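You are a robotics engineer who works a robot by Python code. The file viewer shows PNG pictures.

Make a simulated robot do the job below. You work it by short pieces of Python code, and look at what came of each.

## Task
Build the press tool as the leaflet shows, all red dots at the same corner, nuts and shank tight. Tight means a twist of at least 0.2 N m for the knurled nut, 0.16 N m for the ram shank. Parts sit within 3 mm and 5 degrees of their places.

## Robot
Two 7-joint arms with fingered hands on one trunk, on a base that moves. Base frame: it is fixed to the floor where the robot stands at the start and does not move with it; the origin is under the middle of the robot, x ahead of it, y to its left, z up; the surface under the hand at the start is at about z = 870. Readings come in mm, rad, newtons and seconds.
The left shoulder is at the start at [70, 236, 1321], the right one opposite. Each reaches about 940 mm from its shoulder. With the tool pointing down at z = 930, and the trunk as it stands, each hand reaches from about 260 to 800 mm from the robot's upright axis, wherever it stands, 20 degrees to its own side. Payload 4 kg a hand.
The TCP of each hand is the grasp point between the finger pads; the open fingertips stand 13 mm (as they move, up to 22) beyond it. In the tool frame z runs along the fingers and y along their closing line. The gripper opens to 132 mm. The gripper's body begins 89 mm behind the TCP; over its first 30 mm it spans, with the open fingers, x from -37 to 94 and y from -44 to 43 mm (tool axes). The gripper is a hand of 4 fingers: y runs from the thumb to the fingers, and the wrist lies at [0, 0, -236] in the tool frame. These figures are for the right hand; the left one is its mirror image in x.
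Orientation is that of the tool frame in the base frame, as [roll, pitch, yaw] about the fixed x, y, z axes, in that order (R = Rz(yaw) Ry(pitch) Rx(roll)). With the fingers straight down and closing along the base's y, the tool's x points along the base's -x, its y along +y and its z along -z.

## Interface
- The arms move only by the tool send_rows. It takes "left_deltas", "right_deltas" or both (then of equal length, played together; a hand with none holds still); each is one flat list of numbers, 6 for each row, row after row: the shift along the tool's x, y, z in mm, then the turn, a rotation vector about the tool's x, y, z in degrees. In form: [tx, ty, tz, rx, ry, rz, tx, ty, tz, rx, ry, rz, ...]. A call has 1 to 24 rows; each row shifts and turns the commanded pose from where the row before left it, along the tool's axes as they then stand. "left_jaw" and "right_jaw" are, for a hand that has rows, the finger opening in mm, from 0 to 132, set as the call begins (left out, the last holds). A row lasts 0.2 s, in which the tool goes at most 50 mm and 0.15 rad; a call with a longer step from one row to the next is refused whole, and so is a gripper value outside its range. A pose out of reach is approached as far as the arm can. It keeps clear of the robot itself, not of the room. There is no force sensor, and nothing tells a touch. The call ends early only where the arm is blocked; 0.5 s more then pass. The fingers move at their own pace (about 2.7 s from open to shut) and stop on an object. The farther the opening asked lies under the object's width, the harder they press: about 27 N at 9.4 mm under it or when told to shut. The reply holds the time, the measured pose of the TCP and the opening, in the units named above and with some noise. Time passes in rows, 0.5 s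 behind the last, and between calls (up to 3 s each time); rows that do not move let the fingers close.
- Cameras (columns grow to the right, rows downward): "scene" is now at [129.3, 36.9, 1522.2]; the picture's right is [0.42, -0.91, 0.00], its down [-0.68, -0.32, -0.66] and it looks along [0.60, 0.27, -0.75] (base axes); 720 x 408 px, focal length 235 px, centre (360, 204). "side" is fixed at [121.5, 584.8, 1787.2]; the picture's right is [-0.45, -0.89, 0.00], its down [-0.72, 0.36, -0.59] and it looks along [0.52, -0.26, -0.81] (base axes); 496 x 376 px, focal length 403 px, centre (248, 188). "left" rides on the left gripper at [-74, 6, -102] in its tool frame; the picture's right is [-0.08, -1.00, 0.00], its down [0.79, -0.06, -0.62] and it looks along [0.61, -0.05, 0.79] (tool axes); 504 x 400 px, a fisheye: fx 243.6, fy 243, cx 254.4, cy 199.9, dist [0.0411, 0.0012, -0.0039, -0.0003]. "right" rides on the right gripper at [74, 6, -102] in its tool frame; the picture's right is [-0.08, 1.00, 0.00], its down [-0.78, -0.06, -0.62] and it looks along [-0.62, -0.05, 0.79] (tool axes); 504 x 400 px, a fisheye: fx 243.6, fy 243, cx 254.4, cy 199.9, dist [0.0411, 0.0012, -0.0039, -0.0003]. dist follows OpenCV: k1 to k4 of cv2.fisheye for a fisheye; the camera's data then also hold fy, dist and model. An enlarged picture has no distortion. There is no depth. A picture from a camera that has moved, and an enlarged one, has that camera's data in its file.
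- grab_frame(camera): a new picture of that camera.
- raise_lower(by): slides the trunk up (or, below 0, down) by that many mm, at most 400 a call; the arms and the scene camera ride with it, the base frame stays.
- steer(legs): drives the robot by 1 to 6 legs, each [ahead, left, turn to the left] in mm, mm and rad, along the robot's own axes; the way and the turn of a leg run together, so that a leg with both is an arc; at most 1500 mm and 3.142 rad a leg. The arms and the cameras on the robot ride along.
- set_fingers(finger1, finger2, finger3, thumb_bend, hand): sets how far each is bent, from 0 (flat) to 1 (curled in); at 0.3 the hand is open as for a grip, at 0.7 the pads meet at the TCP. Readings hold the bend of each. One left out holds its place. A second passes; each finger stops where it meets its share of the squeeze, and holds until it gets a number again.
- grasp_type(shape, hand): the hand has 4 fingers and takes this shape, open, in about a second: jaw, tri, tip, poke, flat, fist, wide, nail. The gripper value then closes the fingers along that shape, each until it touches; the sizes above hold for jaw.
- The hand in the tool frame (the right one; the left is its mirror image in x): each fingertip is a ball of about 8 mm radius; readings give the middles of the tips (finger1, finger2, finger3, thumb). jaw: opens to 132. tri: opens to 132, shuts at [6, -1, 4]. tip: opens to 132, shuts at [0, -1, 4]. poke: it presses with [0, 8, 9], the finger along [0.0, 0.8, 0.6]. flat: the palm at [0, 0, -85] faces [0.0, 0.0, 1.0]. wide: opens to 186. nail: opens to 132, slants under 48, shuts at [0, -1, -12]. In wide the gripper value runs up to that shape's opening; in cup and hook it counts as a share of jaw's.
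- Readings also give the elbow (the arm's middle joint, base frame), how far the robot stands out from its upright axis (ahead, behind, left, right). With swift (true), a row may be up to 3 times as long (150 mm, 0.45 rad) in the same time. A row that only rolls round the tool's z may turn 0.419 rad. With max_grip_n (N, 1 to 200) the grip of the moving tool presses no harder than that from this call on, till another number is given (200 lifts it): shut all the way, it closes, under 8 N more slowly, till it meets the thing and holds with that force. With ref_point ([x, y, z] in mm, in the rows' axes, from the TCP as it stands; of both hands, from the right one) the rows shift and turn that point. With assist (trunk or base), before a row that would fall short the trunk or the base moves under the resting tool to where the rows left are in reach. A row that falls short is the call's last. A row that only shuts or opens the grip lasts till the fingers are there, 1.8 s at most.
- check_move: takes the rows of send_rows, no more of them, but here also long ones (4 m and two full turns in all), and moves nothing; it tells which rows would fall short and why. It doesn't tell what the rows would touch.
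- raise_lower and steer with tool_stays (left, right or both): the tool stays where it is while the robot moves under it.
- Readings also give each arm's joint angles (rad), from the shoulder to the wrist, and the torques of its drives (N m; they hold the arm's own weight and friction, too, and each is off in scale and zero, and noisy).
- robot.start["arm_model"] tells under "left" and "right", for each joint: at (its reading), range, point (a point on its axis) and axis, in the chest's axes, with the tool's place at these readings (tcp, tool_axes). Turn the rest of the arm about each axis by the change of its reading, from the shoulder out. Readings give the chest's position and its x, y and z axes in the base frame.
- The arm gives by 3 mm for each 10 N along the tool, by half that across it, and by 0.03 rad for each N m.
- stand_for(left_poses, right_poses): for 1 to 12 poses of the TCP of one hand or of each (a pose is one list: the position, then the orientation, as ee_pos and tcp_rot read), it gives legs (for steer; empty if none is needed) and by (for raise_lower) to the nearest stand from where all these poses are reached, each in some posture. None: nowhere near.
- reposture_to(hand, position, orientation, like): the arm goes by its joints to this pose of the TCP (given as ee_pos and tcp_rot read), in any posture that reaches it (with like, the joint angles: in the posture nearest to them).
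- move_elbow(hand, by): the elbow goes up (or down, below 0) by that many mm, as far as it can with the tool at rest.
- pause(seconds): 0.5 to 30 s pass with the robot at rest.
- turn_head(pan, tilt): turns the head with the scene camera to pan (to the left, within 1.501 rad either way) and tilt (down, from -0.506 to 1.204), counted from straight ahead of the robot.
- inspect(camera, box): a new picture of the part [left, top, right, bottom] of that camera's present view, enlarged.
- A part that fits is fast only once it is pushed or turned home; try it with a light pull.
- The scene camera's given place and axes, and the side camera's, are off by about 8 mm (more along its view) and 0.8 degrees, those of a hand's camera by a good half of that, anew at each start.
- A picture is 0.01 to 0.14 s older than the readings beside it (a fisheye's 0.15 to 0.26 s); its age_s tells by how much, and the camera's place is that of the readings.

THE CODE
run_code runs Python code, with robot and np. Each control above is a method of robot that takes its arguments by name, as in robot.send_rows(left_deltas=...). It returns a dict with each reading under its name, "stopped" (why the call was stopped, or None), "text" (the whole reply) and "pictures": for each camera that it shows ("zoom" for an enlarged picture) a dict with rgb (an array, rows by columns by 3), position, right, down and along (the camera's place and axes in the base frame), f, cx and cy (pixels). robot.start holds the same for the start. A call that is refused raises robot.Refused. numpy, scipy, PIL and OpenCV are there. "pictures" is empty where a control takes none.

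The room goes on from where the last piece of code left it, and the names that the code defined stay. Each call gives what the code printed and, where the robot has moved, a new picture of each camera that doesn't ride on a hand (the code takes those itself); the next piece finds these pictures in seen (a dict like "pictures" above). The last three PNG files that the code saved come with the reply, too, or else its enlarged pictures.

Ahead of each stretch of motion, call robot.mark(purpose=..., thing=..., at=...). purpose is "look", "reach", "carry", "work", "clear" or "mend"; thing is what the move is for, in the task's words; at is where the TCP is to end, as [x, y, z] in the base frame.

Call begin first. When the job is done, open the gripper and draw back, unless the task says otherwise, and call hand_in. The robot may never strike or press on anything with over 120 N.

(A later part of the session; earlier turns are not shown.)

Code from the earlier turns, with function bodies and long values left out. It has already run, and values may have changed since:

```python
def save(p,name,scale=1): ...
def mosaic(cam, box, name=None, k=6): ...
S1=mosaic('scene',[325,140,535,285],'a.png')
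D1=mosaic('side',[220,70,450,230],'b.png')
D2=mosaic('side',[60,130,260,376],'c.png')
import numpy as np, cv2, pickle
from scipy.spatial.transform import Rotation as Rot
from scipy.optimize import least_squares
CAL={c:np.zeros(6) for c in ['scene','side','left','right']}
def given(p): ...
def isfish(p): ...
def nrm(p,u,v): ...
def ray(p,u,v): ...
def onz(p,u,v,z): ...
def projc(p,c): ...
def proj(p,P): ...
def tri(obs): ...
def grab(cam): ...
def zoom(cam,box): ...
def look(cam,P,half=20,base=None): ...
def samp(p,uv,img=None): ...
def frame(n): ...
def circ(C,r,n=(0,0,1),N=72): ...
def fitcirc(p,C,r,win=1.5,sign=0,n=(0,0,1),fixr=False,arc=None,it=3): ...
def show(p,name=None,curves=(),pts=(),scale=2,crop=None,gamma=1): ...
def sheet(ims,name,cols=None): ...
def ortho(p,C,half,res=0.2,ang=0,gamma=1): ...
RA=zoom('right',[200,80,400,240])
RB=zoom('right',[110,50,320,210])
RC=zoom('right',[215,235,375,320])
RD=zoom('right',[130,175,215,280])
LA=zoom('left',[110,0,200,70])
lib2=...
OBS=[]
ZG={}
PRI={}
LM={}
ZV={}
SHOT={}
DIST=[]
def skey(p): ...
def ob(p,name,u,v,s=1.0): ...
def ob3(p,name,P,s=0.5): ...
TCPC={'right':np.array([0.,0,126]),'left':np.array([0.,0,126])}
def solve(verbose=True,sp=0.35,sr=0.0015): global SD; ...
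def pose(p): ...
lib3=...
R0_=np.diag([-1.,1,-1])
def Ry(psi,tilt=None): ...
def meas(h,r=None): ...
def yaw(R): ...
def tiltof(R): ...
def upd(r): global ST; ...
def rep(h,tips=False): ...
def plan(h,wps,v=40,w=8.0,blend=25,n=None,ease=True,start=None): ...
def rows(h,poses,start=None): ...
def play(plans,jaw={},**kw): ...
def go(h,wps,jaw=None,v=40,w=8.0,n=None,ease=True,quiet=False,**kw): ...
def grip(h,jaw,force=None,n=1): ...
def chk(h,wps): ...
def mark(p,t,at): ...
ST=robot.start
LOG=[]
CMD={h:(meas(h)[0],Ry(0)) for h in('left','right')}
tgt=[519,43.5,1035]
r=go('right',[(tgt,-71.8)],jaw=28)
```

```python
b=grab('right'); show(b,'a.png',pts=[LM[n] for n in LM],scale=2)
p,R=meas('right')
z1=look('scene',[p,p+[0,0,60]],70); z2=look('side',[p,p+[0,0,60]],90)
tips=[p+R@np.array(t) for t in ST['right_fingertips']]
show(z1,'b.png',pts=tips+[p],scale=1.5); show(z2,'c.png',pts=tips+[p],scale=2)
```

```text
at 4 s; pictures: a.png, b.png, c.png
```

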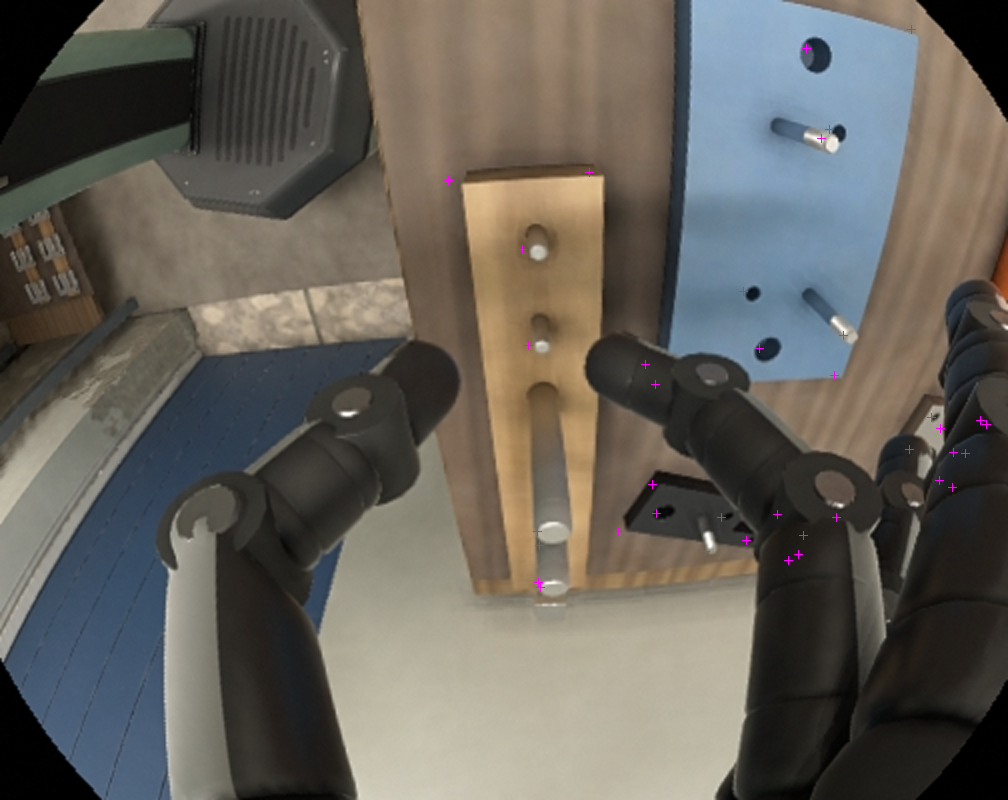

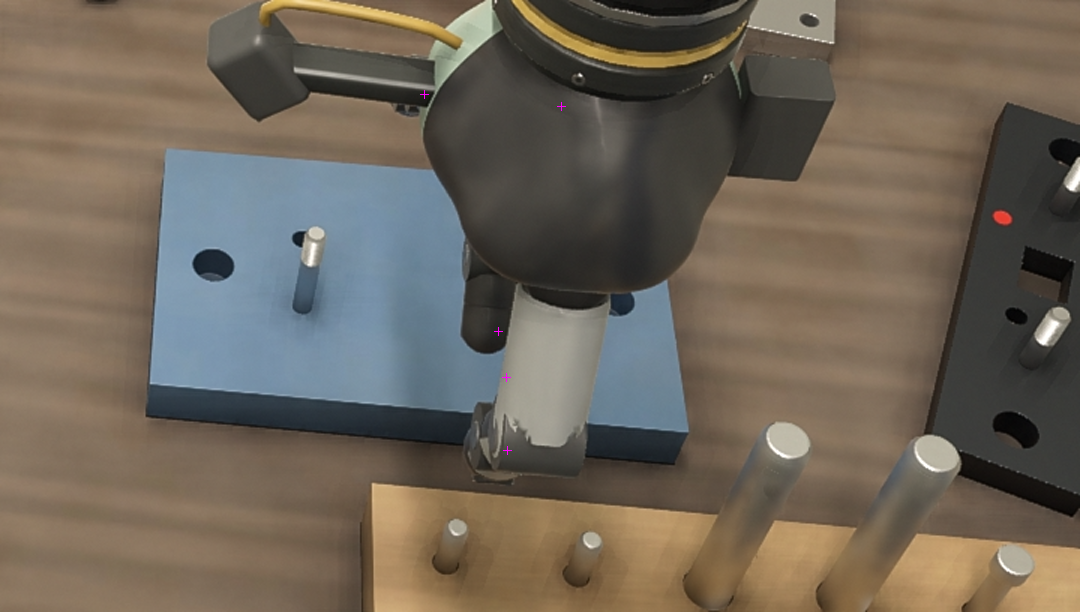

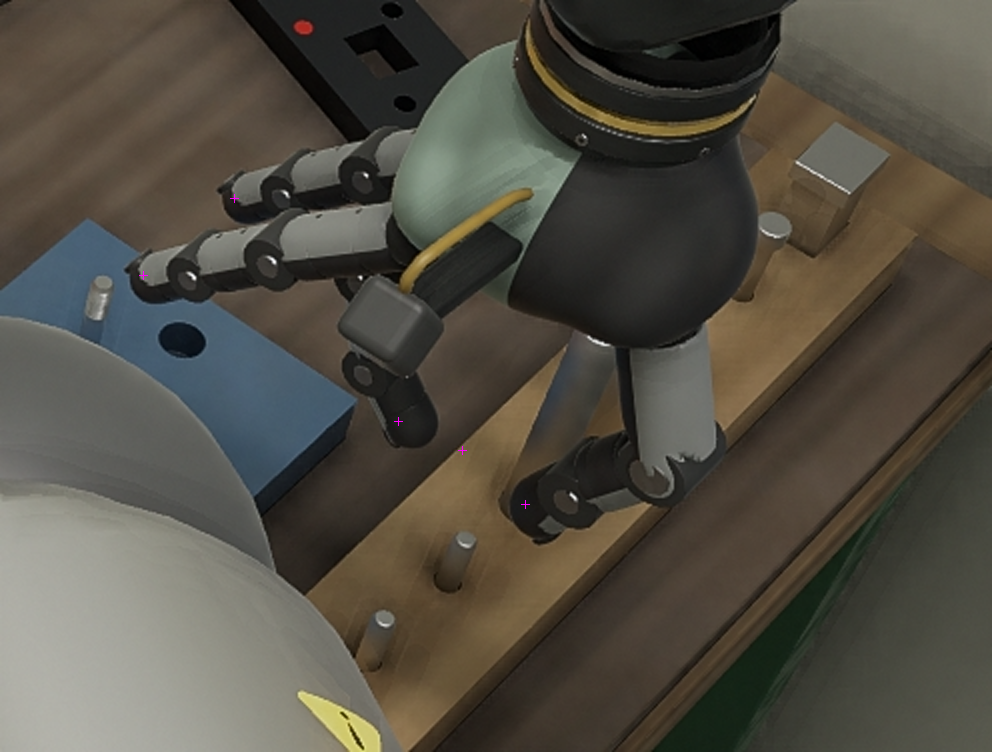

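```python
lib4=r'''
def thumb(p,C,r,curves,sz=250,gamma=1,pts=()):
    uv=proj(p,circ(C,r));c=uv.mean(0);hw=max((uv.max(0)-uv.min(0)).max()*0.85,15);s=sz/(2*hw)
    M=np.float32([[s,0,sz/2-s*(c[0]-.5)-.5],[0,s,sz/2-s*(c[1]-.5)-.5]])
    im=cv2.warpAffine(p['rgb'],M,(sz,sz),flags=cv2.INTER_CUBIC)
    if gamma!=1: im=(255*(im/255.)**gamma).astype(np.uint8)
    for cu in curves:
        for q in ((proj(p,cu)-c)*s+sz/2-.5)[::3]: cv2.circle(im,(int(q[0]*16),int(q[1]*16)),14,(0,255,0),-1,cv2.LINE_AA,4)
    return im
def mc(b,name,r,sign=0,uv=None,win=1.2,C=None,add=True,s=0.5,gamma=1,**kw):
    "measure a level circle with an enlargement of picture b"
    C=np.array(LM[name] if C is None else C,float)
    if uv is not None: C=onz(b,uv[0],uv[1],C[2])
    z=look(b['cam'],C,r*1.5+4,b)
    C2,r2,e,inl=fitcirc(z,C,r,win,sign,**kw)
    print(name,C2,'moved',(C2-LM[name])[:2] if name in LM else '','r %.2f rms %.2f inl %.2f'%(r2,e,inl))
    if add and inl>0.45: ob3(z,name,C2,s)
    im=thumb(z,C2,r2,[circ(C2,r2)],gamma=gamma); cv2.putText(im,name,(3,15),0,0.5,(255,255,0),1)
    TH.append(im); FIT[name]=(z,C2,r2); return C2
TH=[];FIT={}
def flush(name='a.png',cols=5):
    sheet(TH,name,min(cols,len(TH))); TH.clear()
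'''
open('lib4.py','w').write(lib4); exec(lib4)
for n,r_,sg,uv in [('d1',3.2,-1,(539,251)),('d2',3.2,-1,(542,347)),('hL',8.3,1,(815,55)),('hR',8.3,1,(767,349)),('dhR',4.3,1,(752,294)),('stL',3,-1,(833,145)),('stR',3,-1,(851,338)),('p1',7,-1,(553,532)),('khN',8.3,1,(665,513))]:
    mc(b,n,r_,sg,uv=(uv[0]/2,uv[1]/2),add=False)
flush()
zz=zoom('right',[220,60,320,130]); save(zz,'b.png',1)
```

```text
d1 [527.29  42.65 945.07] moved [6.45 0.16] r 2.97 rms 0.02 inl 1.00
d2 [541.15   0.39 945.08] moved [6.44 0.36] r 2.98 rms 0.06 inl 0.97
hL [621.72 161.56 915.62] moved [ 5.83 -0.28] r 8.16 rms 0.05 inl 1.00
hR [669.82  15.35 915.61] moved [5.75 0.48] r 8.15 rms 0.05 inl 1.00
dhR [643.06  42.97 915.62] moved [5.85 0.48] r 4.23 rms 0.04 inl 1.00
stL [616.81 123.71 959.81] moved [5.62 0.2 ] r 2.93 rms 0.03 inl 1.00
stR [675.4   53.34 959.81] moved [5.72 0.38] r 2.93 rms 0.04 inl 1.00
p1 [ 555.34  -42.66 1011.51] moved [6.56 0.21] r 6.69 rms 0.10 inl 0.72
khN [ 676.45 -133.    909.77] moved [6.01 2.01] r 8.16 rms 0.08 inl 0.98
at 4 s; pictures: a.png, b.png
```

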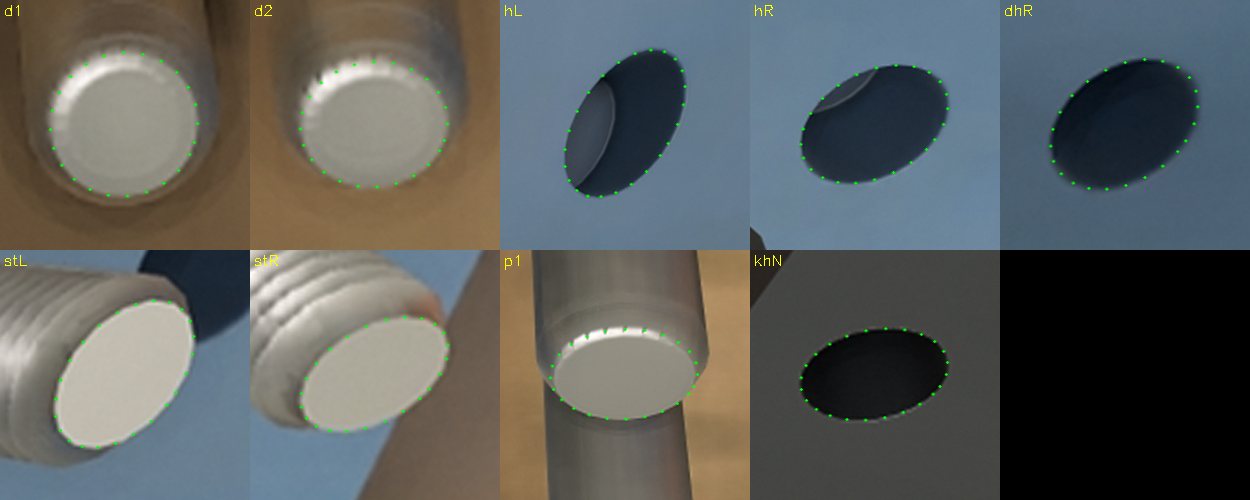

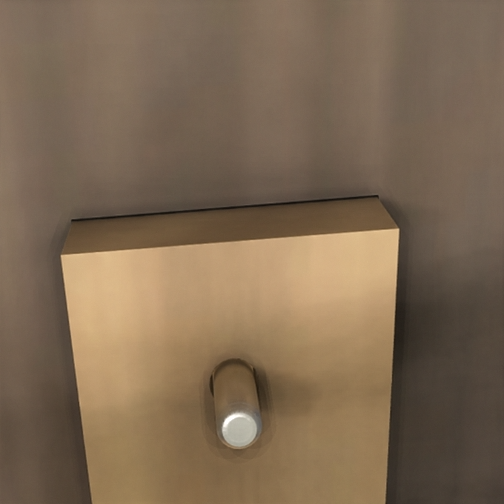

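```python
for n,(z,C,r_) in FIT.items():
    if n!='p1': ob3(z,n,C,0.6)
ob(zz,'rFL',61,255,1);ob(zz,'rBL',399,229,1);ob(zz,'rFLb',71,219,1.5)
solve()
for n in ['d1','d2','hL','hR','dhL','dhR','stL','stR','p1','p2']: print(n,LM[n],SD[n])
print('hL-hR',np.linalg.norm(LM['hL']-LM['hR']),'base',np.linalg.norm(LM['bFL']-LM['bFR']),np.linalg.norm(LM['bFL']-LM['bBL']),'studs',np.linalg.norm(LM['ksF']-LM['ksN']))
zf=zoom('right',[180,120,360,250]); p,R=meas('right')
tips=[p+R@np.array(t) for t in ST['right_fingertips']]
o=pose(zf)[0]
show(zf,'a.png',curves=[circ(t,8,t-o) for t in (tips[1],tips[3])],pts=[p,tips[1],tips[3]],gamma=0.6)
```

```text
cost 33.5 n 280
scene [ 3.67 -7.62 -3.34  1.12  1.07  0.5 ] +- [2.19 2.54 3.26 0.31 0.32 0.29]
side [-0.28 -5.53 -3.05  0.4   0.87  0.  ] +- [2.93 2.92 4.47 0.26 0.25 0.28]
left [ 0.64  4.96  3.97 -0.57  0.04 -0.16] +- [2.26 2.29 2.64 0.44 0.44 0.44]
right [-3.55  0.29 12.01 -0.33 -0.34  0.01] +- [0.61 1.64 2.09 0.23 0.25 0.27]
{'base': (np.float64(911.04), np.float64(3.18)), 'blk': (np.float64(903.9), np.float64(3.38)), 'die': (np.float64(903.28), np.float64(3.46)), 'dow': (np.float64(941.0), np.float64(2.95)), 'grn': (np.float64(905.77), np.float64(3.73)), 'kst': (np.float64(934.59), np.float64(3.41)), 'nut': (np.float64(903.19), np.float64(3.58)), 'pil': (np.float64(1008.15), np.float64(2.97)), 'pun': (np.float64(952.9), np.float64(3.26)), 'rack': (np.float64(917.01), np.float64(3.06)), 'spr': (np.float64(948.61), np.float64(3.4)), 'strip': (np.float64(895.32), np.float64(3.61)), 'stud': (np.float64(955.74), np.float64(3.04)), 'tab': (np.float64(890.28), np.float64(3.2))}
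d1 [523.99  38.02 941.  ] [0.5  0.52 2.95]
d2 [537.96  -4.88 941.  ] [0.52 0.62 2.95]
hL [620.1  158.42 911.04] [0.86 0.86 3.18]
hR [668.62   9.92 911.04] [1.   0.74 3.18]
dhL [647.2  130.29 911.04] [1.06 0.93 3.18]
dhR [641.5   38.01 911.04] [0.86 0.64 3.18]
stL [615.13 120.   955.74] [0.82 0.68 3.04]
stR [674.45  48.44 955.74] [1.1  0.69 3.04]
p1 [ 552.03  -48.16 1008.15] [0.88 0.87 2.97]
p2 [ 566.16  -91.07 1008.14] [1.   1.13 2.97]
hL-hR 156.2184319008852 base 199.990063231984 119.44620924666505 studs 85.83034646820187
at 4 s; pictures: a.png
```

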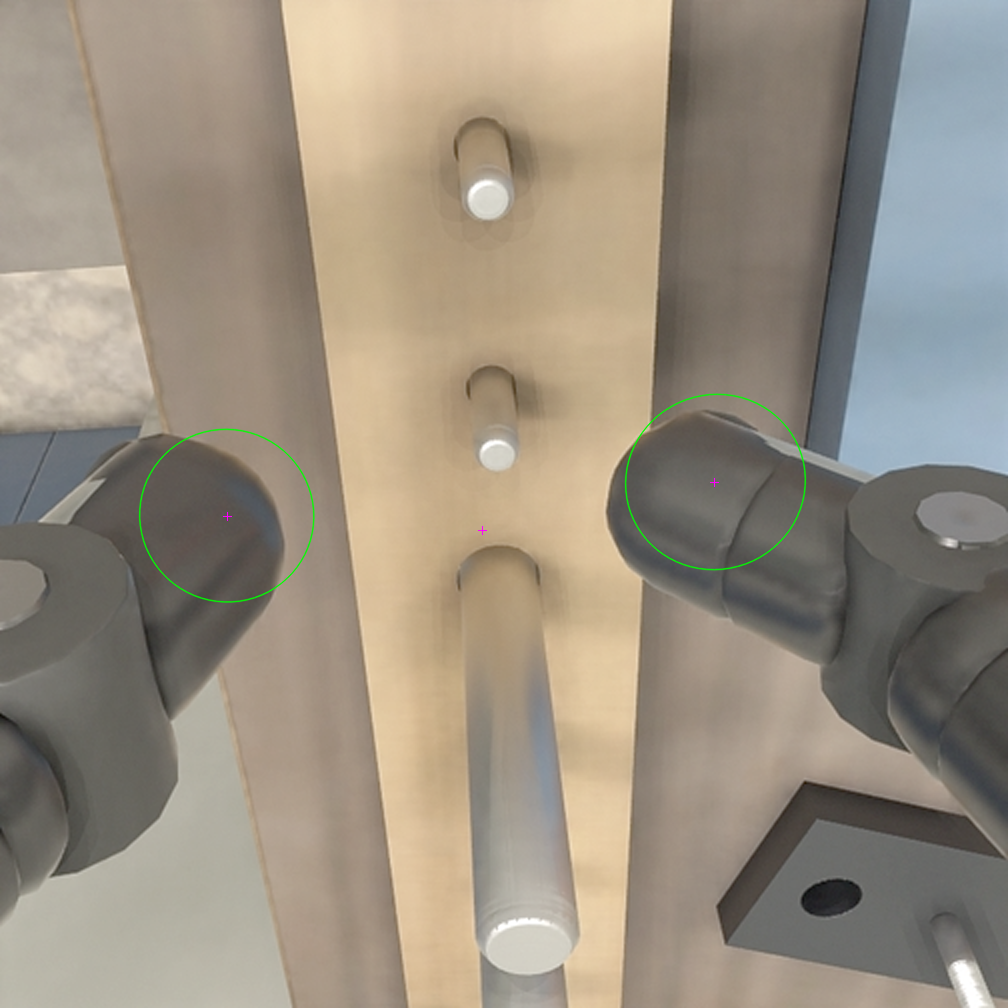

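```python
print('pic vs reading', given(b)[0]-(p+R@np.array([74,6,-102])))
go('right',[([524.5,39.5,968],)],jaw=24,v=25)
b=grab('right'); p,R=meas('right')
print('pic vs reading', given(b)[0]-(p+R@np.array([74,6,-102])),R.T@(given(b)[0]-p), R.T@given(b)[1])
show(b,'b.png',pts=[LM[n] for n in LM],scale=2)
```

```text
pic vs reading [-2.37 -1.57 -0.98]
right t 5.7 pos [523.3  37.6 966.4] yaw -71.48 tilt [0.17 0.21] | meas-cmd [-1.2 -1.9 -1.6] [0.17 0.21 0.32] | w 24.1 q [ 1.77  0.01 -2.    1.45 -1.17  0.26  2.69]
  tips [[23.7, 99.7, -10.6], [0.2, 20.3, 5.4], [-22.8, 100.1, -10.7], [-0.1, -22.4, 3.6]] bend [0.03, 0.63, 0.03, 0.63]
pic vs reading [-0.37 -0.27  0.12] [  73.86    5.57 -102.12] [[-0.08 -0.78 -0.62]
 [ 1.   -0.06 -0.05]
 [ 0.   -0.62  0.79]]
at 6 s; pictures: scene, side, b.png
```

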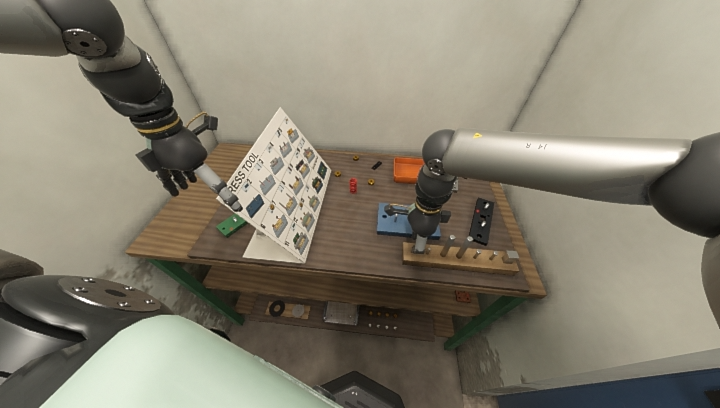

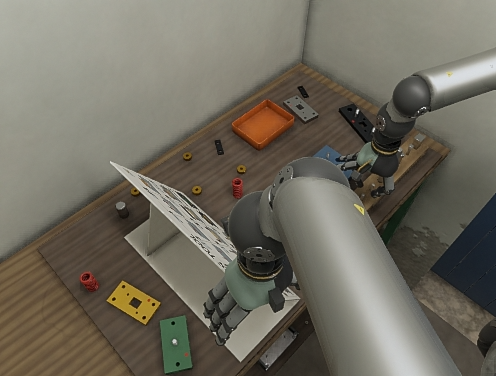

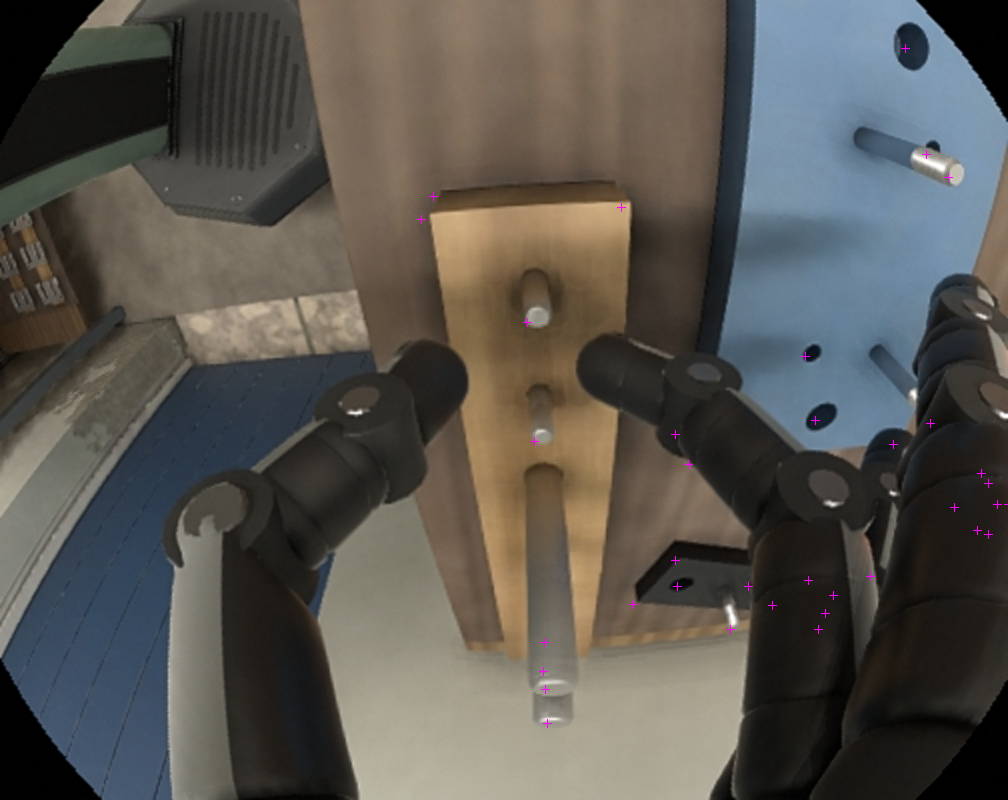

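```python
b2=grab('right'); print(given(b)[0],given(b2)[0],b['along']*1000,b2['along']*1000,b['right']*1000,b2['right']*1000,b['age_s'],b2['age_s'])
print(np.abs(b['rgb'].astype(float)-b2['rgb']).mean())
for k in sorted({o['k'] for o in OBS}): print(k,SHOT[k]*[1,1,1,100,100,100])
for l in LOG: print(l['time_s'],l['right_ee_pos'],l['right_tcp_rot'],l['right_joint angles'],l['chest position'],l['chest axes'],l['robot x, y, heading'])
print(zf['position'],zz['position'],FIT['d1'][0]['position'])
```

```text
[ 505.5  109.1 1068.8] [ 505.5  109.1 1068.8] [ 145.2 -597.4 -788.7] [ 145.2 -597.4 -788.7] [970.5 240.9  -3.8] [970.5 240.9  -3.8] 0.224 0.224
3.9456084656084656
('left', np.float64(392.1), np.float64(468.0), np.float64(1265.9), np.float64(-0.6167), np.float64(-0.0482), np.float64(-0.7857)) [ 0.01  0.07  0.03 -0.04  0.   -0.01]
('right', np.float64(454.3), np.float64(25.2), np.float64(1194.2), np.float64(0.6134), np.float64(-0.0484), np.float64(-0.7883)) [ 0.02  0.01  0.14 -0.    0.01 -0.07]
('right', np.float64(498.4), np.float64(112.2), np.float64(1135.3), np.float64(0.1457), np.float64(-0.5975), np.float64(-0.7886)) [-0.06 -0.   -0.05 -0.03 -0.03  0.07]
('scene', np.float64(129.3), np.float64(36.9), np.float64(1522.2), np.float64(0.5968), np.float64(0.2746), np.float64(-0.7539)) [ 0.07 -0.15 -0.03  0.04  0.04  0.02]
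('side', np.float64(121.5), np.float64(584.8), np.float64(1787.2), np.float64(0.5246), np.float64(-0.264), np.float64(-0.8094)) [-0. -0. -0.  0.  0.  0.]
0.9 [528.7, 19.5, 1092.3] [-3.139, -0.003, -3.141] [1.997, 0.079, -1.915, 1.508, -1.292, 0.443, 1.417] [1.4, 1.2, 1322.1] [[1.0, 0.0, -0.0014], [0.0, 1.0, -0.0009], [0.0014, 0.0009, 1.0]] [0.5, 0.0, 0.0]
4.2 [518.2, 42.0, 1034.0] [-3.139, -0.004, 1.894] [1.873, 0.031, -1.913, 1.496, -1.258, 0.328, 2.714] [1.5, 1.2, 1323.7] [[1.0, 0.0, -0.0014], [0.0, 1.0, -0.0009], [0.0014, 0.0009, 1.0]] [0.5, 0.0, 0.0]
5.7 [523.3, 37.6, 966.4] [-3.139, -0.004, 1.894] [1.775, 0.009, -2.0, 1.447, -1.168, 0.258, 2.695] [2.1, 2.3, 1319.2] [[1.0, 0.0, -0.0014], [0.0, 1.0, -0.0009], [0.0014, 0.0009, 1.0]] [0.5, 0.0, 0.0]
[ 498.4  112.2 1135.3] [ 498.4  112.2 1135.3] [ 498.4  112.2 1135.3]
at 6 s; pictures: none, as the robot has not moved
```

```python
print('scene 0',S1['position'],'4.2',z1['position'],'now',grab('scene')['position'],seen['scene']['position'])
print('left',LA['position'],grab('left')['position'],ST['left_ee_pos'],robot.start['left_ee_pos'])
for n,r_,sg,uv in [('d1',3.0,-1,(538,316)),('d2',3.0,-1,(542,437)),('hL',8.2,1,(911,46)),('hR',8.2,1,(821,416)),('dhR',4.2,1,(812,353)),('stL',2.9,-1,(956,174)),('khN',8.2,1,(682,584))]:
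    mc(b,n,r_,sg,uv=(uv[0]/2,uv[1]/2),add=True)
flush(cols=7)
solve(sp=1.5)
for k in sorted({o['k'] for o in OBS}): print(k[:4],SHOT[k]*[1,1,1,100,100,100], given(b)[1]@SHOT[k][:3])
for n in ['d1','d2','hL','hR','dhL','dhR','stL','stR','p1','p2']: print(n,LM[n],SD[n])
```

```text
scene 0 [ 129.3   36.9 1522.2] 4.2 [ 129.3   37.  1523.5] now [ 129.4   37.  1520. ] [ 129.4   37.  1520. ]
left [ 392.1  468.  1265.9] [ 392.4  468.  1266.3] [319.4, 460.1, 1166.2] [319.2, 460.1, 1165.7]
d1 [526.2   40.36 941.  ] moved [2.21 2.34] r 3.00 rms 0.03 inl 0.98
d2 [540.12  -2.46 941.  ] moved [2.16 2.42] r 3.00 rms 0.05 inl 0.88
hL [622.34 160.53 911.04] moved [2.24 2.11] r 8.26 rms 0.08 inl 0.99
hR [670.65  12.22 911.04] moved [2.03 2.29] r 8.25 rms 0.05 inl 1.00
dhR [643.65  40.27 911.04] moved [2.15 2.26] r 4.29 rms 0.05 inl 1.00
stL [617.49 122.1  955.74] moved [2.36 2.1 ] r 2.97 rms 0.08 inl 1.00
khN [ 677.65 -139.05  903.89] moved [1.65 3.01] r 8.28 rms 0.07 inl 0.97
cost 34.3 n 294
scene [ 3.48 -8.57 -1.53  1.15  1.03  0.44] +- [2.33 2.6  3.58 0.3  0.32 0.3 ]
side [-0.09 -5.65 -1.93  0.43  0.73 -0.06] +- [2.96 2.9  4.85 0.25 0.26 0.28]
left [ 0.31  3.97  3.13 -0.44  0.03 -0.18] +- [2.39 2.4  2.78 0.45 0.44 0.45]
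right [-2.81  0.56 11.7  -0.35 -0.25 -0.06] +- [1.35 1.84 2.35 0.21 0.25 0.28]
{'base': (np.float64(911.45), np.float64(3.32)), 'blk': (np.float64(904.0), np.float64(3.48)), 'die': (np.float64(903.56), np.float64(3.57)), 'dow': (np.float64(941.23), np.float64(3.15)), 'grn': (np.float64(906.28), np.float64(3.91)), 'kst': (np.float64(934.72), np.float64(3.52)), 'nut': (np.float64(903.5), np.float64(3.7)), 'pil': (np.float64(1008.34), np.float64(3.09)), 'pun': (np.float64(953.05), np.float64(3.39)), 'rack': (np.float64(917.29), np.float64(3.27)), 'spr': (np.float64(948.93), np.float64(3.52)), 'strip': (np.float64(895.59), np.float64(3.7)), 'stud': (np.float64(956.15), np.float64(3.15)), 'tab': (np.float64(890.62), np.float64(3.42))}
('left', np.float64(392.1), np.float64(468.0), np.float64(1265.9)) [ 0.08  0.99  0.44 -0.03  0.   -0.02] [ 0.33 -1.    0.26]
('right', np.float64(454.3), np.float64(25.2), np.float64(1194.2)) [ 0.58  0.64  1.36 -0.01  0.01 -0.06] [ 0.88 -1.16 -0.68]
('right', np.float64(498.4), np.float64(112.2), np.float64(1135.3)) [ 0.66 -0.95 -0.23  0.04 -0.02  0.09] [ 0.43  1.02 -0.41]
('right', np.float64(505.5), np.float64(109.1), np.float64(1068.8)) [-1.94  0.45  0.52 -0.06 -0.01 -0.04] [-1.73 -1.12 -0.12]
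('scene', np.float64(129.3), np.float64(36.9), np.float64(1522.2)) [ 0.07 -0.17 -0.01  0.04  0.04  0.02] [ 0.03  0.15 -0.09]
('side', np.float64(121.5), np.float64(584.8), np.float64(1787.2)) [-0. -0. -0.  0.  0. -0.] [-0.  0. -0.]
d1 [525.32  39.34 941.22] [1.39 1.41 3.15]
d2 [539.3   -3.49 941.24] [1.43 1.53 3.15]
hL [621.16 159.64 911.45] [1.61 1.45 3.32]
hR [669.72  11.45 911.45] [1.81 1.6  3.32]
dhL [648.23 131.57 911.45] [1.78 1.55 3.32]
dhR [642.65  39.47 911.45] [1.69 1.51 3.32]
stL [616.19 121.26 956.15] [1.6  1.4  3.15]
stR [675.43  49.91 956.15] [1.85 1.52 3.15]
p1 [ 553.33  -46.68 1008.35] [1.61 1.72 3.09]
p2 [ 567.48  -89.5  1008.33] [1.71 1.94 3.09]
at 6 s; pictures: a.png
```

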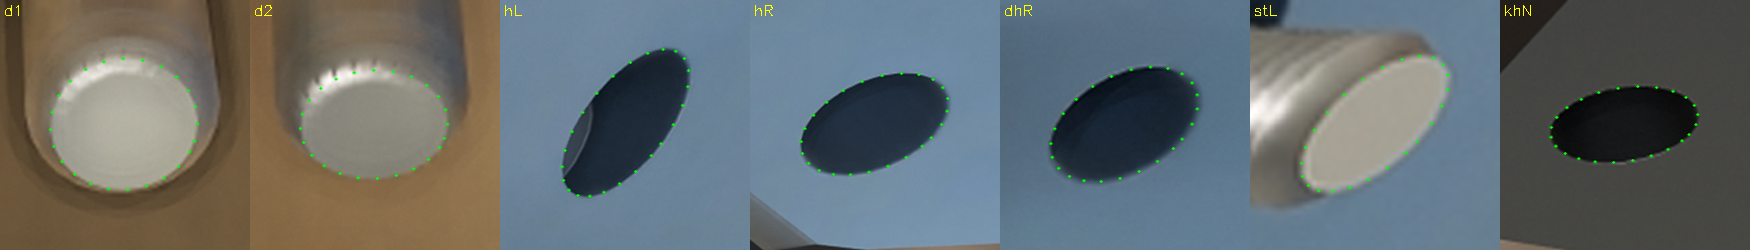

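```python
lib5=r'''
C0={'right':np.array([74.,6,-102]),'left':np.array([-74.,6,-102])}
def _tag(p,cam):
    p['cam']=cam
    if cam in C0: p['tcp']=np.array(ST[cam+'_ee_pos'],float); p['t']=ST['time_s']
    return p
def grab(cam): return _tag(robot.grab_frame(camera=cam)['pictures'][cam],cam)
def zoom(cam,box): return _tag(robot.inspect(camera=cam,box=[int(round(b)) for b in box])['pictures']['zoom'],cam)
def given(p):
    R=np.stack([p['right'],p['down'],p['along']],1).astype(float)
    U,_,Vt=np.linalg.svd(R); R=U@Vt
    if 'tcp' in p: return p['tcp']+R@RC0[p['cam']].T@C0[p['cam']],R
    return np.array(p['position'],float),R
def camtool(h):
    d=CAL[h]; return C0[h]+RC0[h]@d[:3],RC0[h]@Rot.from_rotvec(d[3:]).as_matrix()
def toolpose(p):
    "tool pose in the base frame as the picture p says"
    o,R=pose(p); c,Rc=camtool(p['cam']); Rt=R@Rc.T; return o-Rt@c,Rt
'''
open('lib5.py','w').write(lib5)
Rs=[]
for pic,rd in [(RA,robot.start),(zf,LOG[1]),(b,LOG[2])]:
    Rs.append(meas('right',rd)[1].T@given(pic)[1]); print(np.round(Rs[-1],4).ravel())
RC0={'right':Rot.from_matrix(Rs).mean().as_matrix(),'left':meas('left',robot.start)[1].T@given(LA)[1]}
print(np.round(RC0['left'],4))
exec(lib5)
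for pic,rd in [(RA,robot.start),(zf,LOG[1]),(b,LOG[2]),(LA,robot.start)]:
    h=pic['cam']; pic['tcp']=np.array(rd[h+'_ee_pos'],float)
    for o in OBS:
        if o['k']==skey(pic): o['o']=given(pic)[0]
solve(sp=0.6)
for k in sorted({o['k'] for o in OBS}): print(k[:4],SHOT[k]*[1,1,1,100,100,100])
for n in ['d1','d2','hL','hR']: print(n,LM[n],SD[n])
print(camtool('right')[0])
zf2=zoom('right',[190,130,350,240]); p,R=toolpose(zf2); print(p)
tips=[p+R@np.array(t) for t in ST['right_fingertips']]
o=pose(zf2)[0]
show(zf2,'a.png',curves=[circ(t,8,t-o) for t in (tips[1],tips[3])],pts=[p,tips[1],tips[3],LM['d1']],gamma=0.6)
```

```text
[-0.08 -0.78 -0.62  1.   -0.06 -0.05 -0.   -0.62  0.79]
[-0.08 -0.78 -0.62  1.   -0.06 -0.05  0.   -0.62  0.79]
[-0.08 -0.78 -0.62  1.   -0.06 -0.05  0.   -0.62  0.79]
[[-0.08  0.78  0.62]
 [-1.   -0.06 -0.05]
 [-0.   -0.62  0.79]]
cost 36.8 n 294
scene [ 4.1  -9.19 -3.13  1.16  1.06  0.44] +- [2.17 2.49 3.12 0.29 0.32 0.29]
side [-0.71 -6.15 -4.04  0.49  0.71 -0.06] +- [2.84 2.83 4.22 0.24 0.25 0.28]
left [-1.17  4.05  4.11 -0.49 -0.06 -0.27] +- [2.21 2.3  2.65 0.44 0.44 0.44]
right [-3.8   1.26 13.3  -0.36 -0.27 -0.04] +- [0.73 1.66 2.09 0.2  0.24 0.27]
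{'base': (np.float64(910.51), np.float64(2.99)), 'blk': (np.float64(903.01), np.float64(3.13)), 'die': (np.float64(902.7), np.float64(3.25)), 'dow': (np.float64(940.37), np.float64(2.84)), 'grn': (np.float64(905.18), np.float64(3.6)), 'kst': (np.float64(933.89), np.float64(3.23)), 'nut': (np.float64(902.77), np.float64(3.43)), 'pil': (np.float64(1007.78), np.float64(2.88)), 'pun': (np.float64(952.27), np.float64(3.13)), 'rack': (np.float64(916.35), np.float64(2.94)), 'spr': (np.float64(948.37), np.float64(3.3)), 'strip': (np.float64(894.72), np.float64(3.39)), 'stud': (np.float64(955.43), np.float64(2.88)), 'tab': (np.float64(889.57), np.float64(3.06))}
('left', np.float64(392.1), np.float64(468.0), np.float64(1265.9)) [-0.05  0.16  0.09 -0.03 -0.   -0.02]
('right', np.float64(454.3), np.float64(25.2), np.float64(1194.2)) [ 0.06  0.05  0.31 -0.02  0.01 -0.06]
('right', np.float64(498.4), np.float64(112.2), np.float64(1135.3)) [ 0.1  -0.62  0.15  0.04 -0.03  0.09]
('right', np.float64(505.5), np.float64(109.1), np.float64(1068.8)) [-0.31  0.62 -0.16 -0.06  0.01 -0.03]
('scene', np.float64(129.3), np.float64(36.9), np.float64(1522.2)) [ 0.08 -0.18 -0.02  0.04  0.04  0.02]
('side', np.float64(121.5), np.float64(584.8), np.float64(1787.2)) [-0. -0. -0.  0.  0. -0.]
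d1 [526.85  38.3  940.36] [0.66 0.68 2.84]
d2 [540.9   -4.74 940.38] [0.69 0.75 2.84]
hL [623.14 159.13 910.51] [0.92 0.89 2.99]
hR [671.88  10.28 910.51] [1.04 0.86 2.99]
[ 65.13   1.48 -92.32]
[523.09  37.14 966.9 ]
at 6 s; pictures: a.png
```

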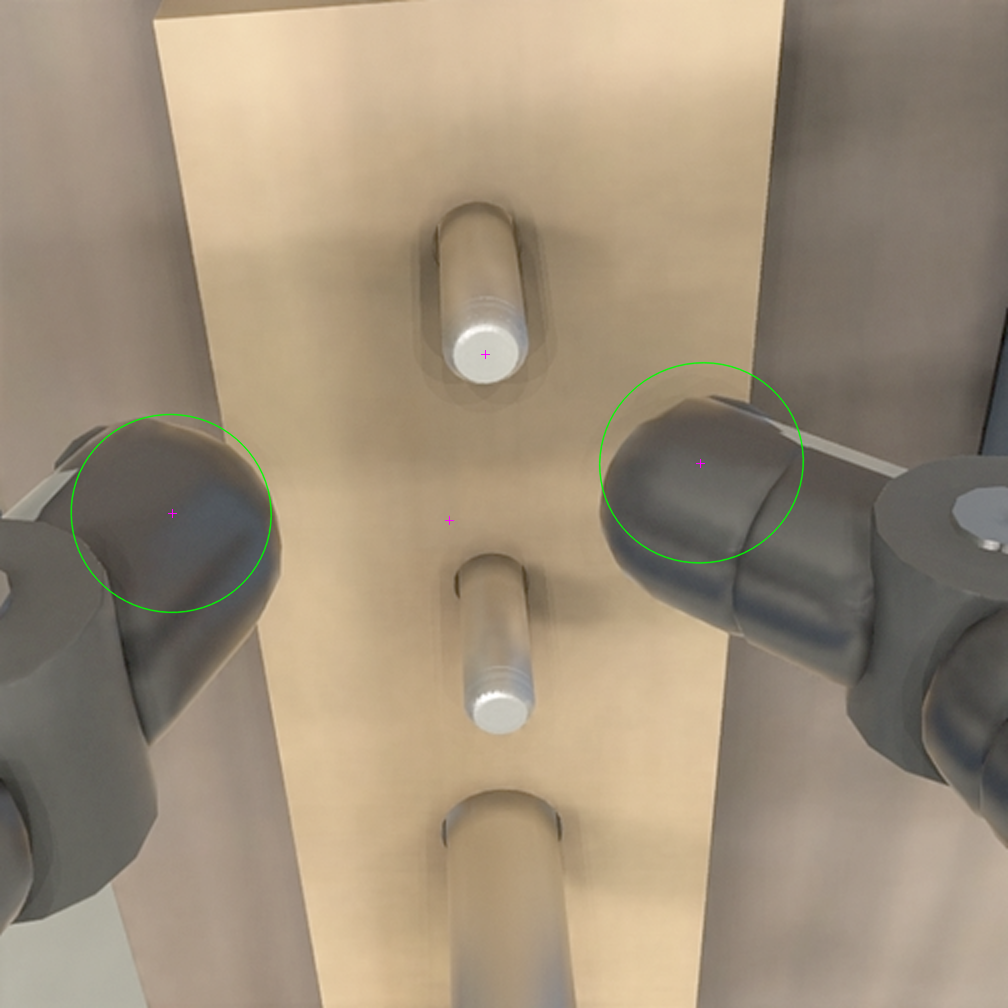

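```python
bs=grab('scene'); bd=grab('side')
for n,r_,sg in [('hL',8.2,1),('stL',2.9,-1),('p1',6.7,-1),('p2',6.7,-1),('khN',8.2,1),('d2',3,-1)]: mc(bs,n,r_,sg,win=1.8,s=0.6)
for n,r_,sg in [('stR',2.9,-1),('d1',3,-1),('d2',3,-1),('khF',8.2,1),('die3',4.3,1)]: mc(bd,n,r_,sg,win=1.8,s=0.6,add=False)
flush(cols=6)
solve(False,sp=0.6)
p,R=toolpose(zf2); tips=[p+R@np.array(t) for t in ST['right_fingertips']]
z1=look('scene',p,10); z2=look('side',p,10)
for zq,nm,cr in((z1,'b.png',(600,200,1500,1000)),(z2,'c.png',None)):
    o=pose(zq)[0]; show(zq,nm,curves=[circ(t,8,t-o) for t in (tips[1],tips[3])],pts=[p,tips[1],tips[3],LM['d1']],gamma=0.7,scale=3 if cr else 2,crop=cr)
```

```text
hL [622.56 159.03 910.51] moved [-0.58 -0.1 ] r 8.22 rms 0.09 inl 0.81
stL [618.37 121.22 955.43] moved [0.25 0.63] r 3.87 rms 0.09 inl 0.38
p1 [ 554.67  -47.81 1007.79] moved [-0.31  0.29] r 6.55 rms 0.10 inl 0.81
p2 [ 568.77  -90.85 1007.77] moved [-0.41  0.26] r 6.73 rms 0.11 inl 0.63
khN [ 678.33 -142.03  903.  ] moved [-1.27  0.3 ] r 8.25 rms 0.09 inl 0.57
d2 [540.23  -4.73 940.38] moved [-0.67  0.01] r 3.01 rms 0.09 inl 0.73
stR [677.41  48.52 955.43] moved [-0.19 -0.39] r 2.95 rms 0.09 inl 0.88
d1 [526.66  37.86 940.36] moved [-0.19 -0.44] r 3.12 rms 0.09 inl 0.76
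d2 [540.62  -5.04 940.38] moved [-0.28 -0.3 ] r 3.07 rms 0.09 inl 0.87
khF [ 835.9  -149.06  903.02] moved [-0.32 -0.19] r 8.24 rms 0.10 inl 0.63
die3 [871.92 -35.3  902.7 ] moved [-0.5   0.28] r 4.16 rms 0.10 inl 0.74
at 6 s; pictures: a.png, b.png, c.png
```

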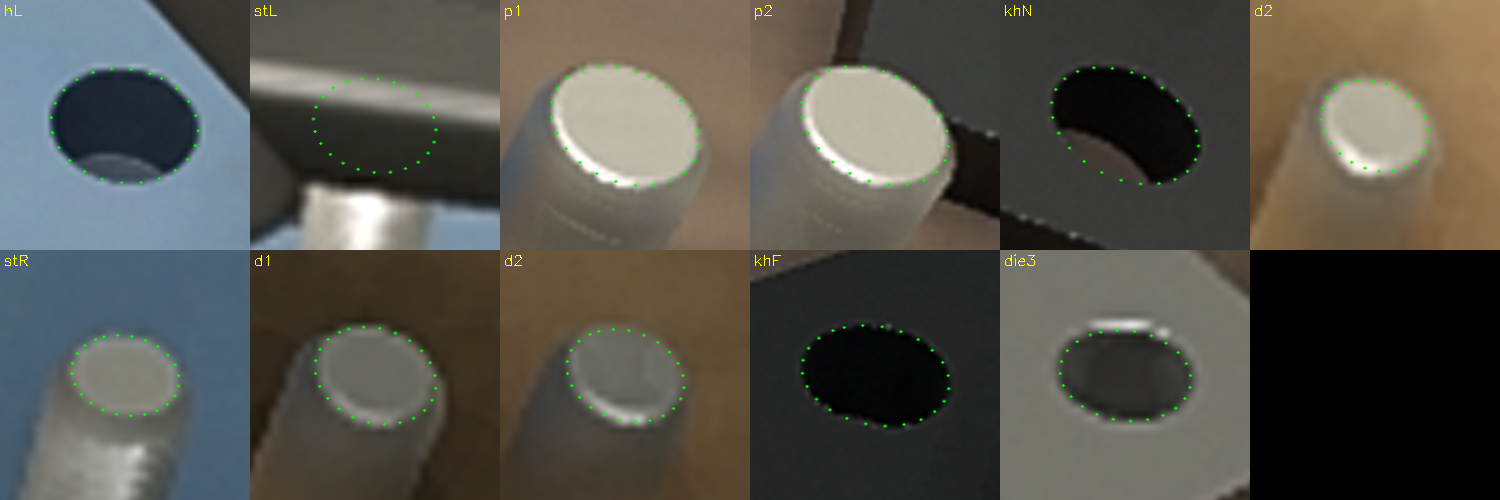

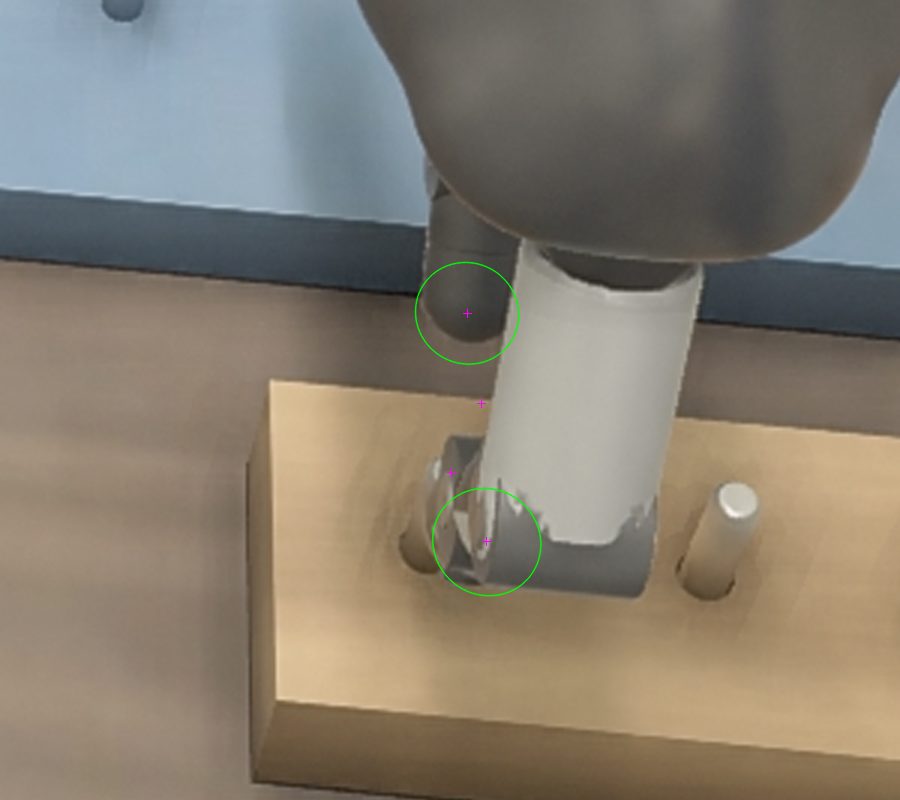

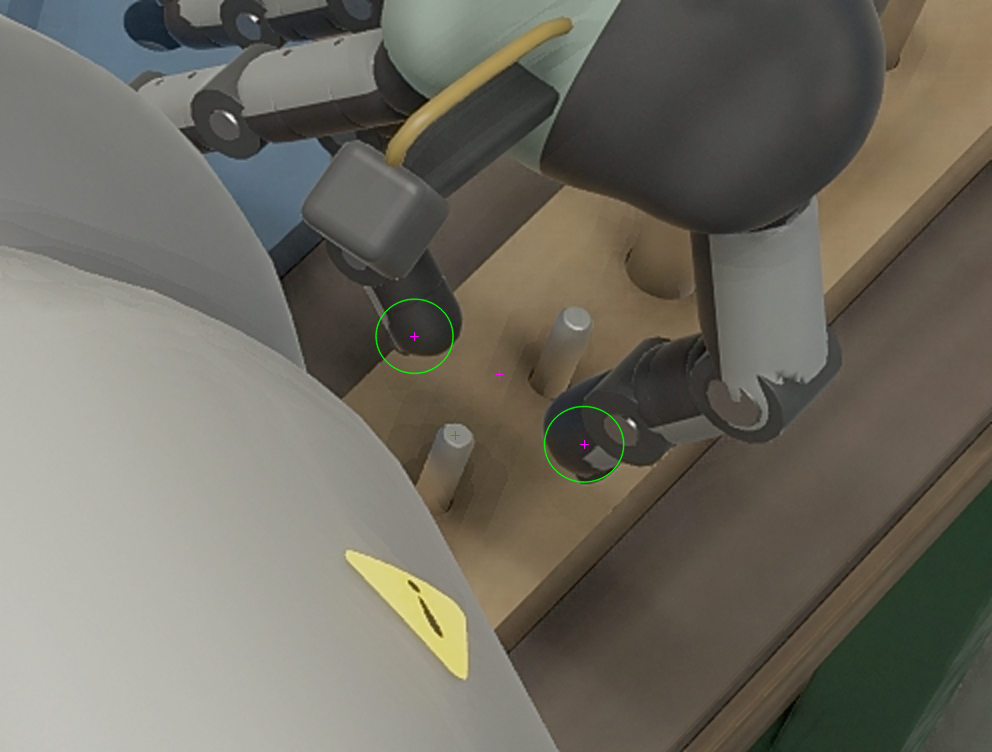

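```python
lib2=open('lib2.py').read().replace("r.append((L[:,2]-890)/300)","r.append((L[:,2]-890)/300)\n        for h,(P,s) in CPRI.items(): r.append((C0[h]+RC0[h]@C[cams.index(h),:3]-P)/s)").replace("sp=0.35","sp=0.6").replace("[3,3,4,.5,.5,.5],[3,3,4,.5,.5,.5]","[4,4,10,.5,.5,.5],[4,4,10,.5,.5,.5]").replace("[5,5,8,.8,.8,.8],[5,5,8,.8,.8,.8]","[7,7,16,.8,.8,.8],[7,7,16,.8,.8,.8]")
open('lib2.py','w').write(lib2)
exec(lib2.replace("OBS=[]; ZG={}; PRI={}; LM={}; ZV={}; SHOT={}; DIST=[]",""))
CPRI={'right':(np.array([65.,1.2,-88]),np.array([3,1,0.7]))}
solve(); print(camtool('right')[0])
lib6=r'''
def rel(h,d,dyaw=0,level=False):
    p,R=CMD[h]; Rn=Rot.from_euler('z',dyaw,degrees=True).as_matrix()@R
    if level: Rn=Rot.from_rotvec(np.radians([*(-tiltof(meas(h)[1])),0])).as_matrix()@Rn
    return (p+np.array(d,float),Rn)
def go(h,wps,jaw=None,v=40,w=8.0,n=None,ease=True,quiet=False,hold=1,**kw):
    ps=plan(h,wps,v,w,n=n,ease=ease); ps=ps+[ps[-1]]*hold
    r=play({h:ps},{h:jaw},**kw)
    if not quiet: rep(h,jaw is not None)
    return r
def camerr(h):
    b=grab(h); return b['position']-given(b)[0]
'''
open('lib6.py','w').write(lib6); exec(lib6)
p,R=toolpose(zf2); print(p,LM['d1'])
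tg=LM['d1']+1.0*R[:,1]+[0,0,-8+5]; print(tg,tg-p)
d=tg-p
go('right',[(CMD['right'][0]+[d[0],d[1],-8],None,10),(CMD['right'][0]+d,None,10)])
print(camerr('right'))
b=grab('right')
for n,r_,sg in [('d1',3.0,-1),('d2',3.0,-1),('hL',8.2,1),('hR',8.2,1),('dhR',4.2,1),('stL',2.9,-1)]: mc(b,n,r_,sg,win=2)
flush(cols=6); solve(False)
zf3=zoom('right',[200,140,330,230]); p,R=toolpose(zf3); print(p,meas('right')[0],'dowel in tool',R.T@(LM['d1']-p))
tips=[p+R@np.array(t) for t in ST['right_fingertips']]; o=pose(zf3)[0]
show(zf3,'b.png',curves=[circ(t,8,t-o) for t in (tips[1],tips[3])],pts=[p,tips[1],tips[3],LM['d1']],gamma=0.6,crop=(0,150,1008,850))
```

```text
cost 28.2 n 304
scene [ 4.84 -7.33 -1.07  1.02  0.94  0.34] +- [2.18 2.06 3.16 0.28 0.3  0.29]
side [-0.72 -5.41 -3.27  0.26  0.66 -0.23] +- [3.2  2.92 5.08 0.25 0.27 0.29]
left [-1.99  3.92  8.42 -0.23 -0.07 -0.25] +- [2.69 2.6  2.92 0.46 0.45 0.45]
right [-4.07 -1.03 17.05 -0.2  -0.19 -0.2 ] +- [0.6  0.76 0.74 0.2  0.24 0.28]
{'base': (np.float64(905.56), np.float64(1.54)), 'blk': (np.float64(897.75), np.float64(1.67)), 'die': (np.float64(897.08), np.float64(1.8)), 'dow': (np.float64(935.64), np.float64(1.3)), 'grn': (np.float64(900.87), np.float64(2.96)), 'kst': (np.float64(928.7), np.float64(1.88)), 'nut': (np.float64(897.12), np.float64(2.1)), 'pil': (np.float64(1003.79), np.float64(1.36)), 'pun': (np.float64(947.58), np.float64(1.83)), 'rack': (np.float64(911.69), np.float64(1.56)), 'spr': (np.float64(943.13), np.float64(2.01)), 'strip': (np.float64(888.95), np.float64(2.0)), 'stud': (np.float64(950.65), np.float64(1.37)), 'tab': (np.float64(884.83), np.float64(1.82))}
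[ 64.63   1.17 -87.95]
[523.15  37.22 966.82] [526.8   37.94 935.64]
[527.74  38.26 932.64] [  4.59   1.04 -34.18]
right t 7.2 pos [527.   39.1 933.7] yaw -71.48 tilt [0.17 0.21] | meas-cmd [-2.09 -1.44 -0.12] [0.17 0.21 0.32] | w 24.1 q [ 1.71 -0.01 -2.03  1.39 -1.14  0.22  2.67]
[ 0.97 -1.93 -2.43]
d1 [525.86  39.43 935.64] moved [-0.94  1.49] r 3.10 rms 0.07 inl 0.74
d2 [540.2   -4.02 935.64] moved [-0.72  1.07] r 3.06 rms 0.04 inl 0.80
hL [622.79 161.74 905.56] moved [-0.35  2.51] r 8.35 rms 0.04 inl 1.00
hR [670.04  10.82 905.56] moved [-2.04  0.65] r 8.30 rms 0.11 inl 0.37
dhR [644.76  40.01 905.56] moved [-0.09  1.72] r 4.33 rms 0.05 inl 1.00
stL [618.16 119.61 950.65] moved [ 0.02 -0.89] r 3.56 rms 0.08 inl 0.38
[527.71  37.8  933.38] [527.   39.1 933.7] dowel in tool [ 0.86 -0.55 -2.88]
at 7 s; pictures: scene, side, a.png, b.png
```

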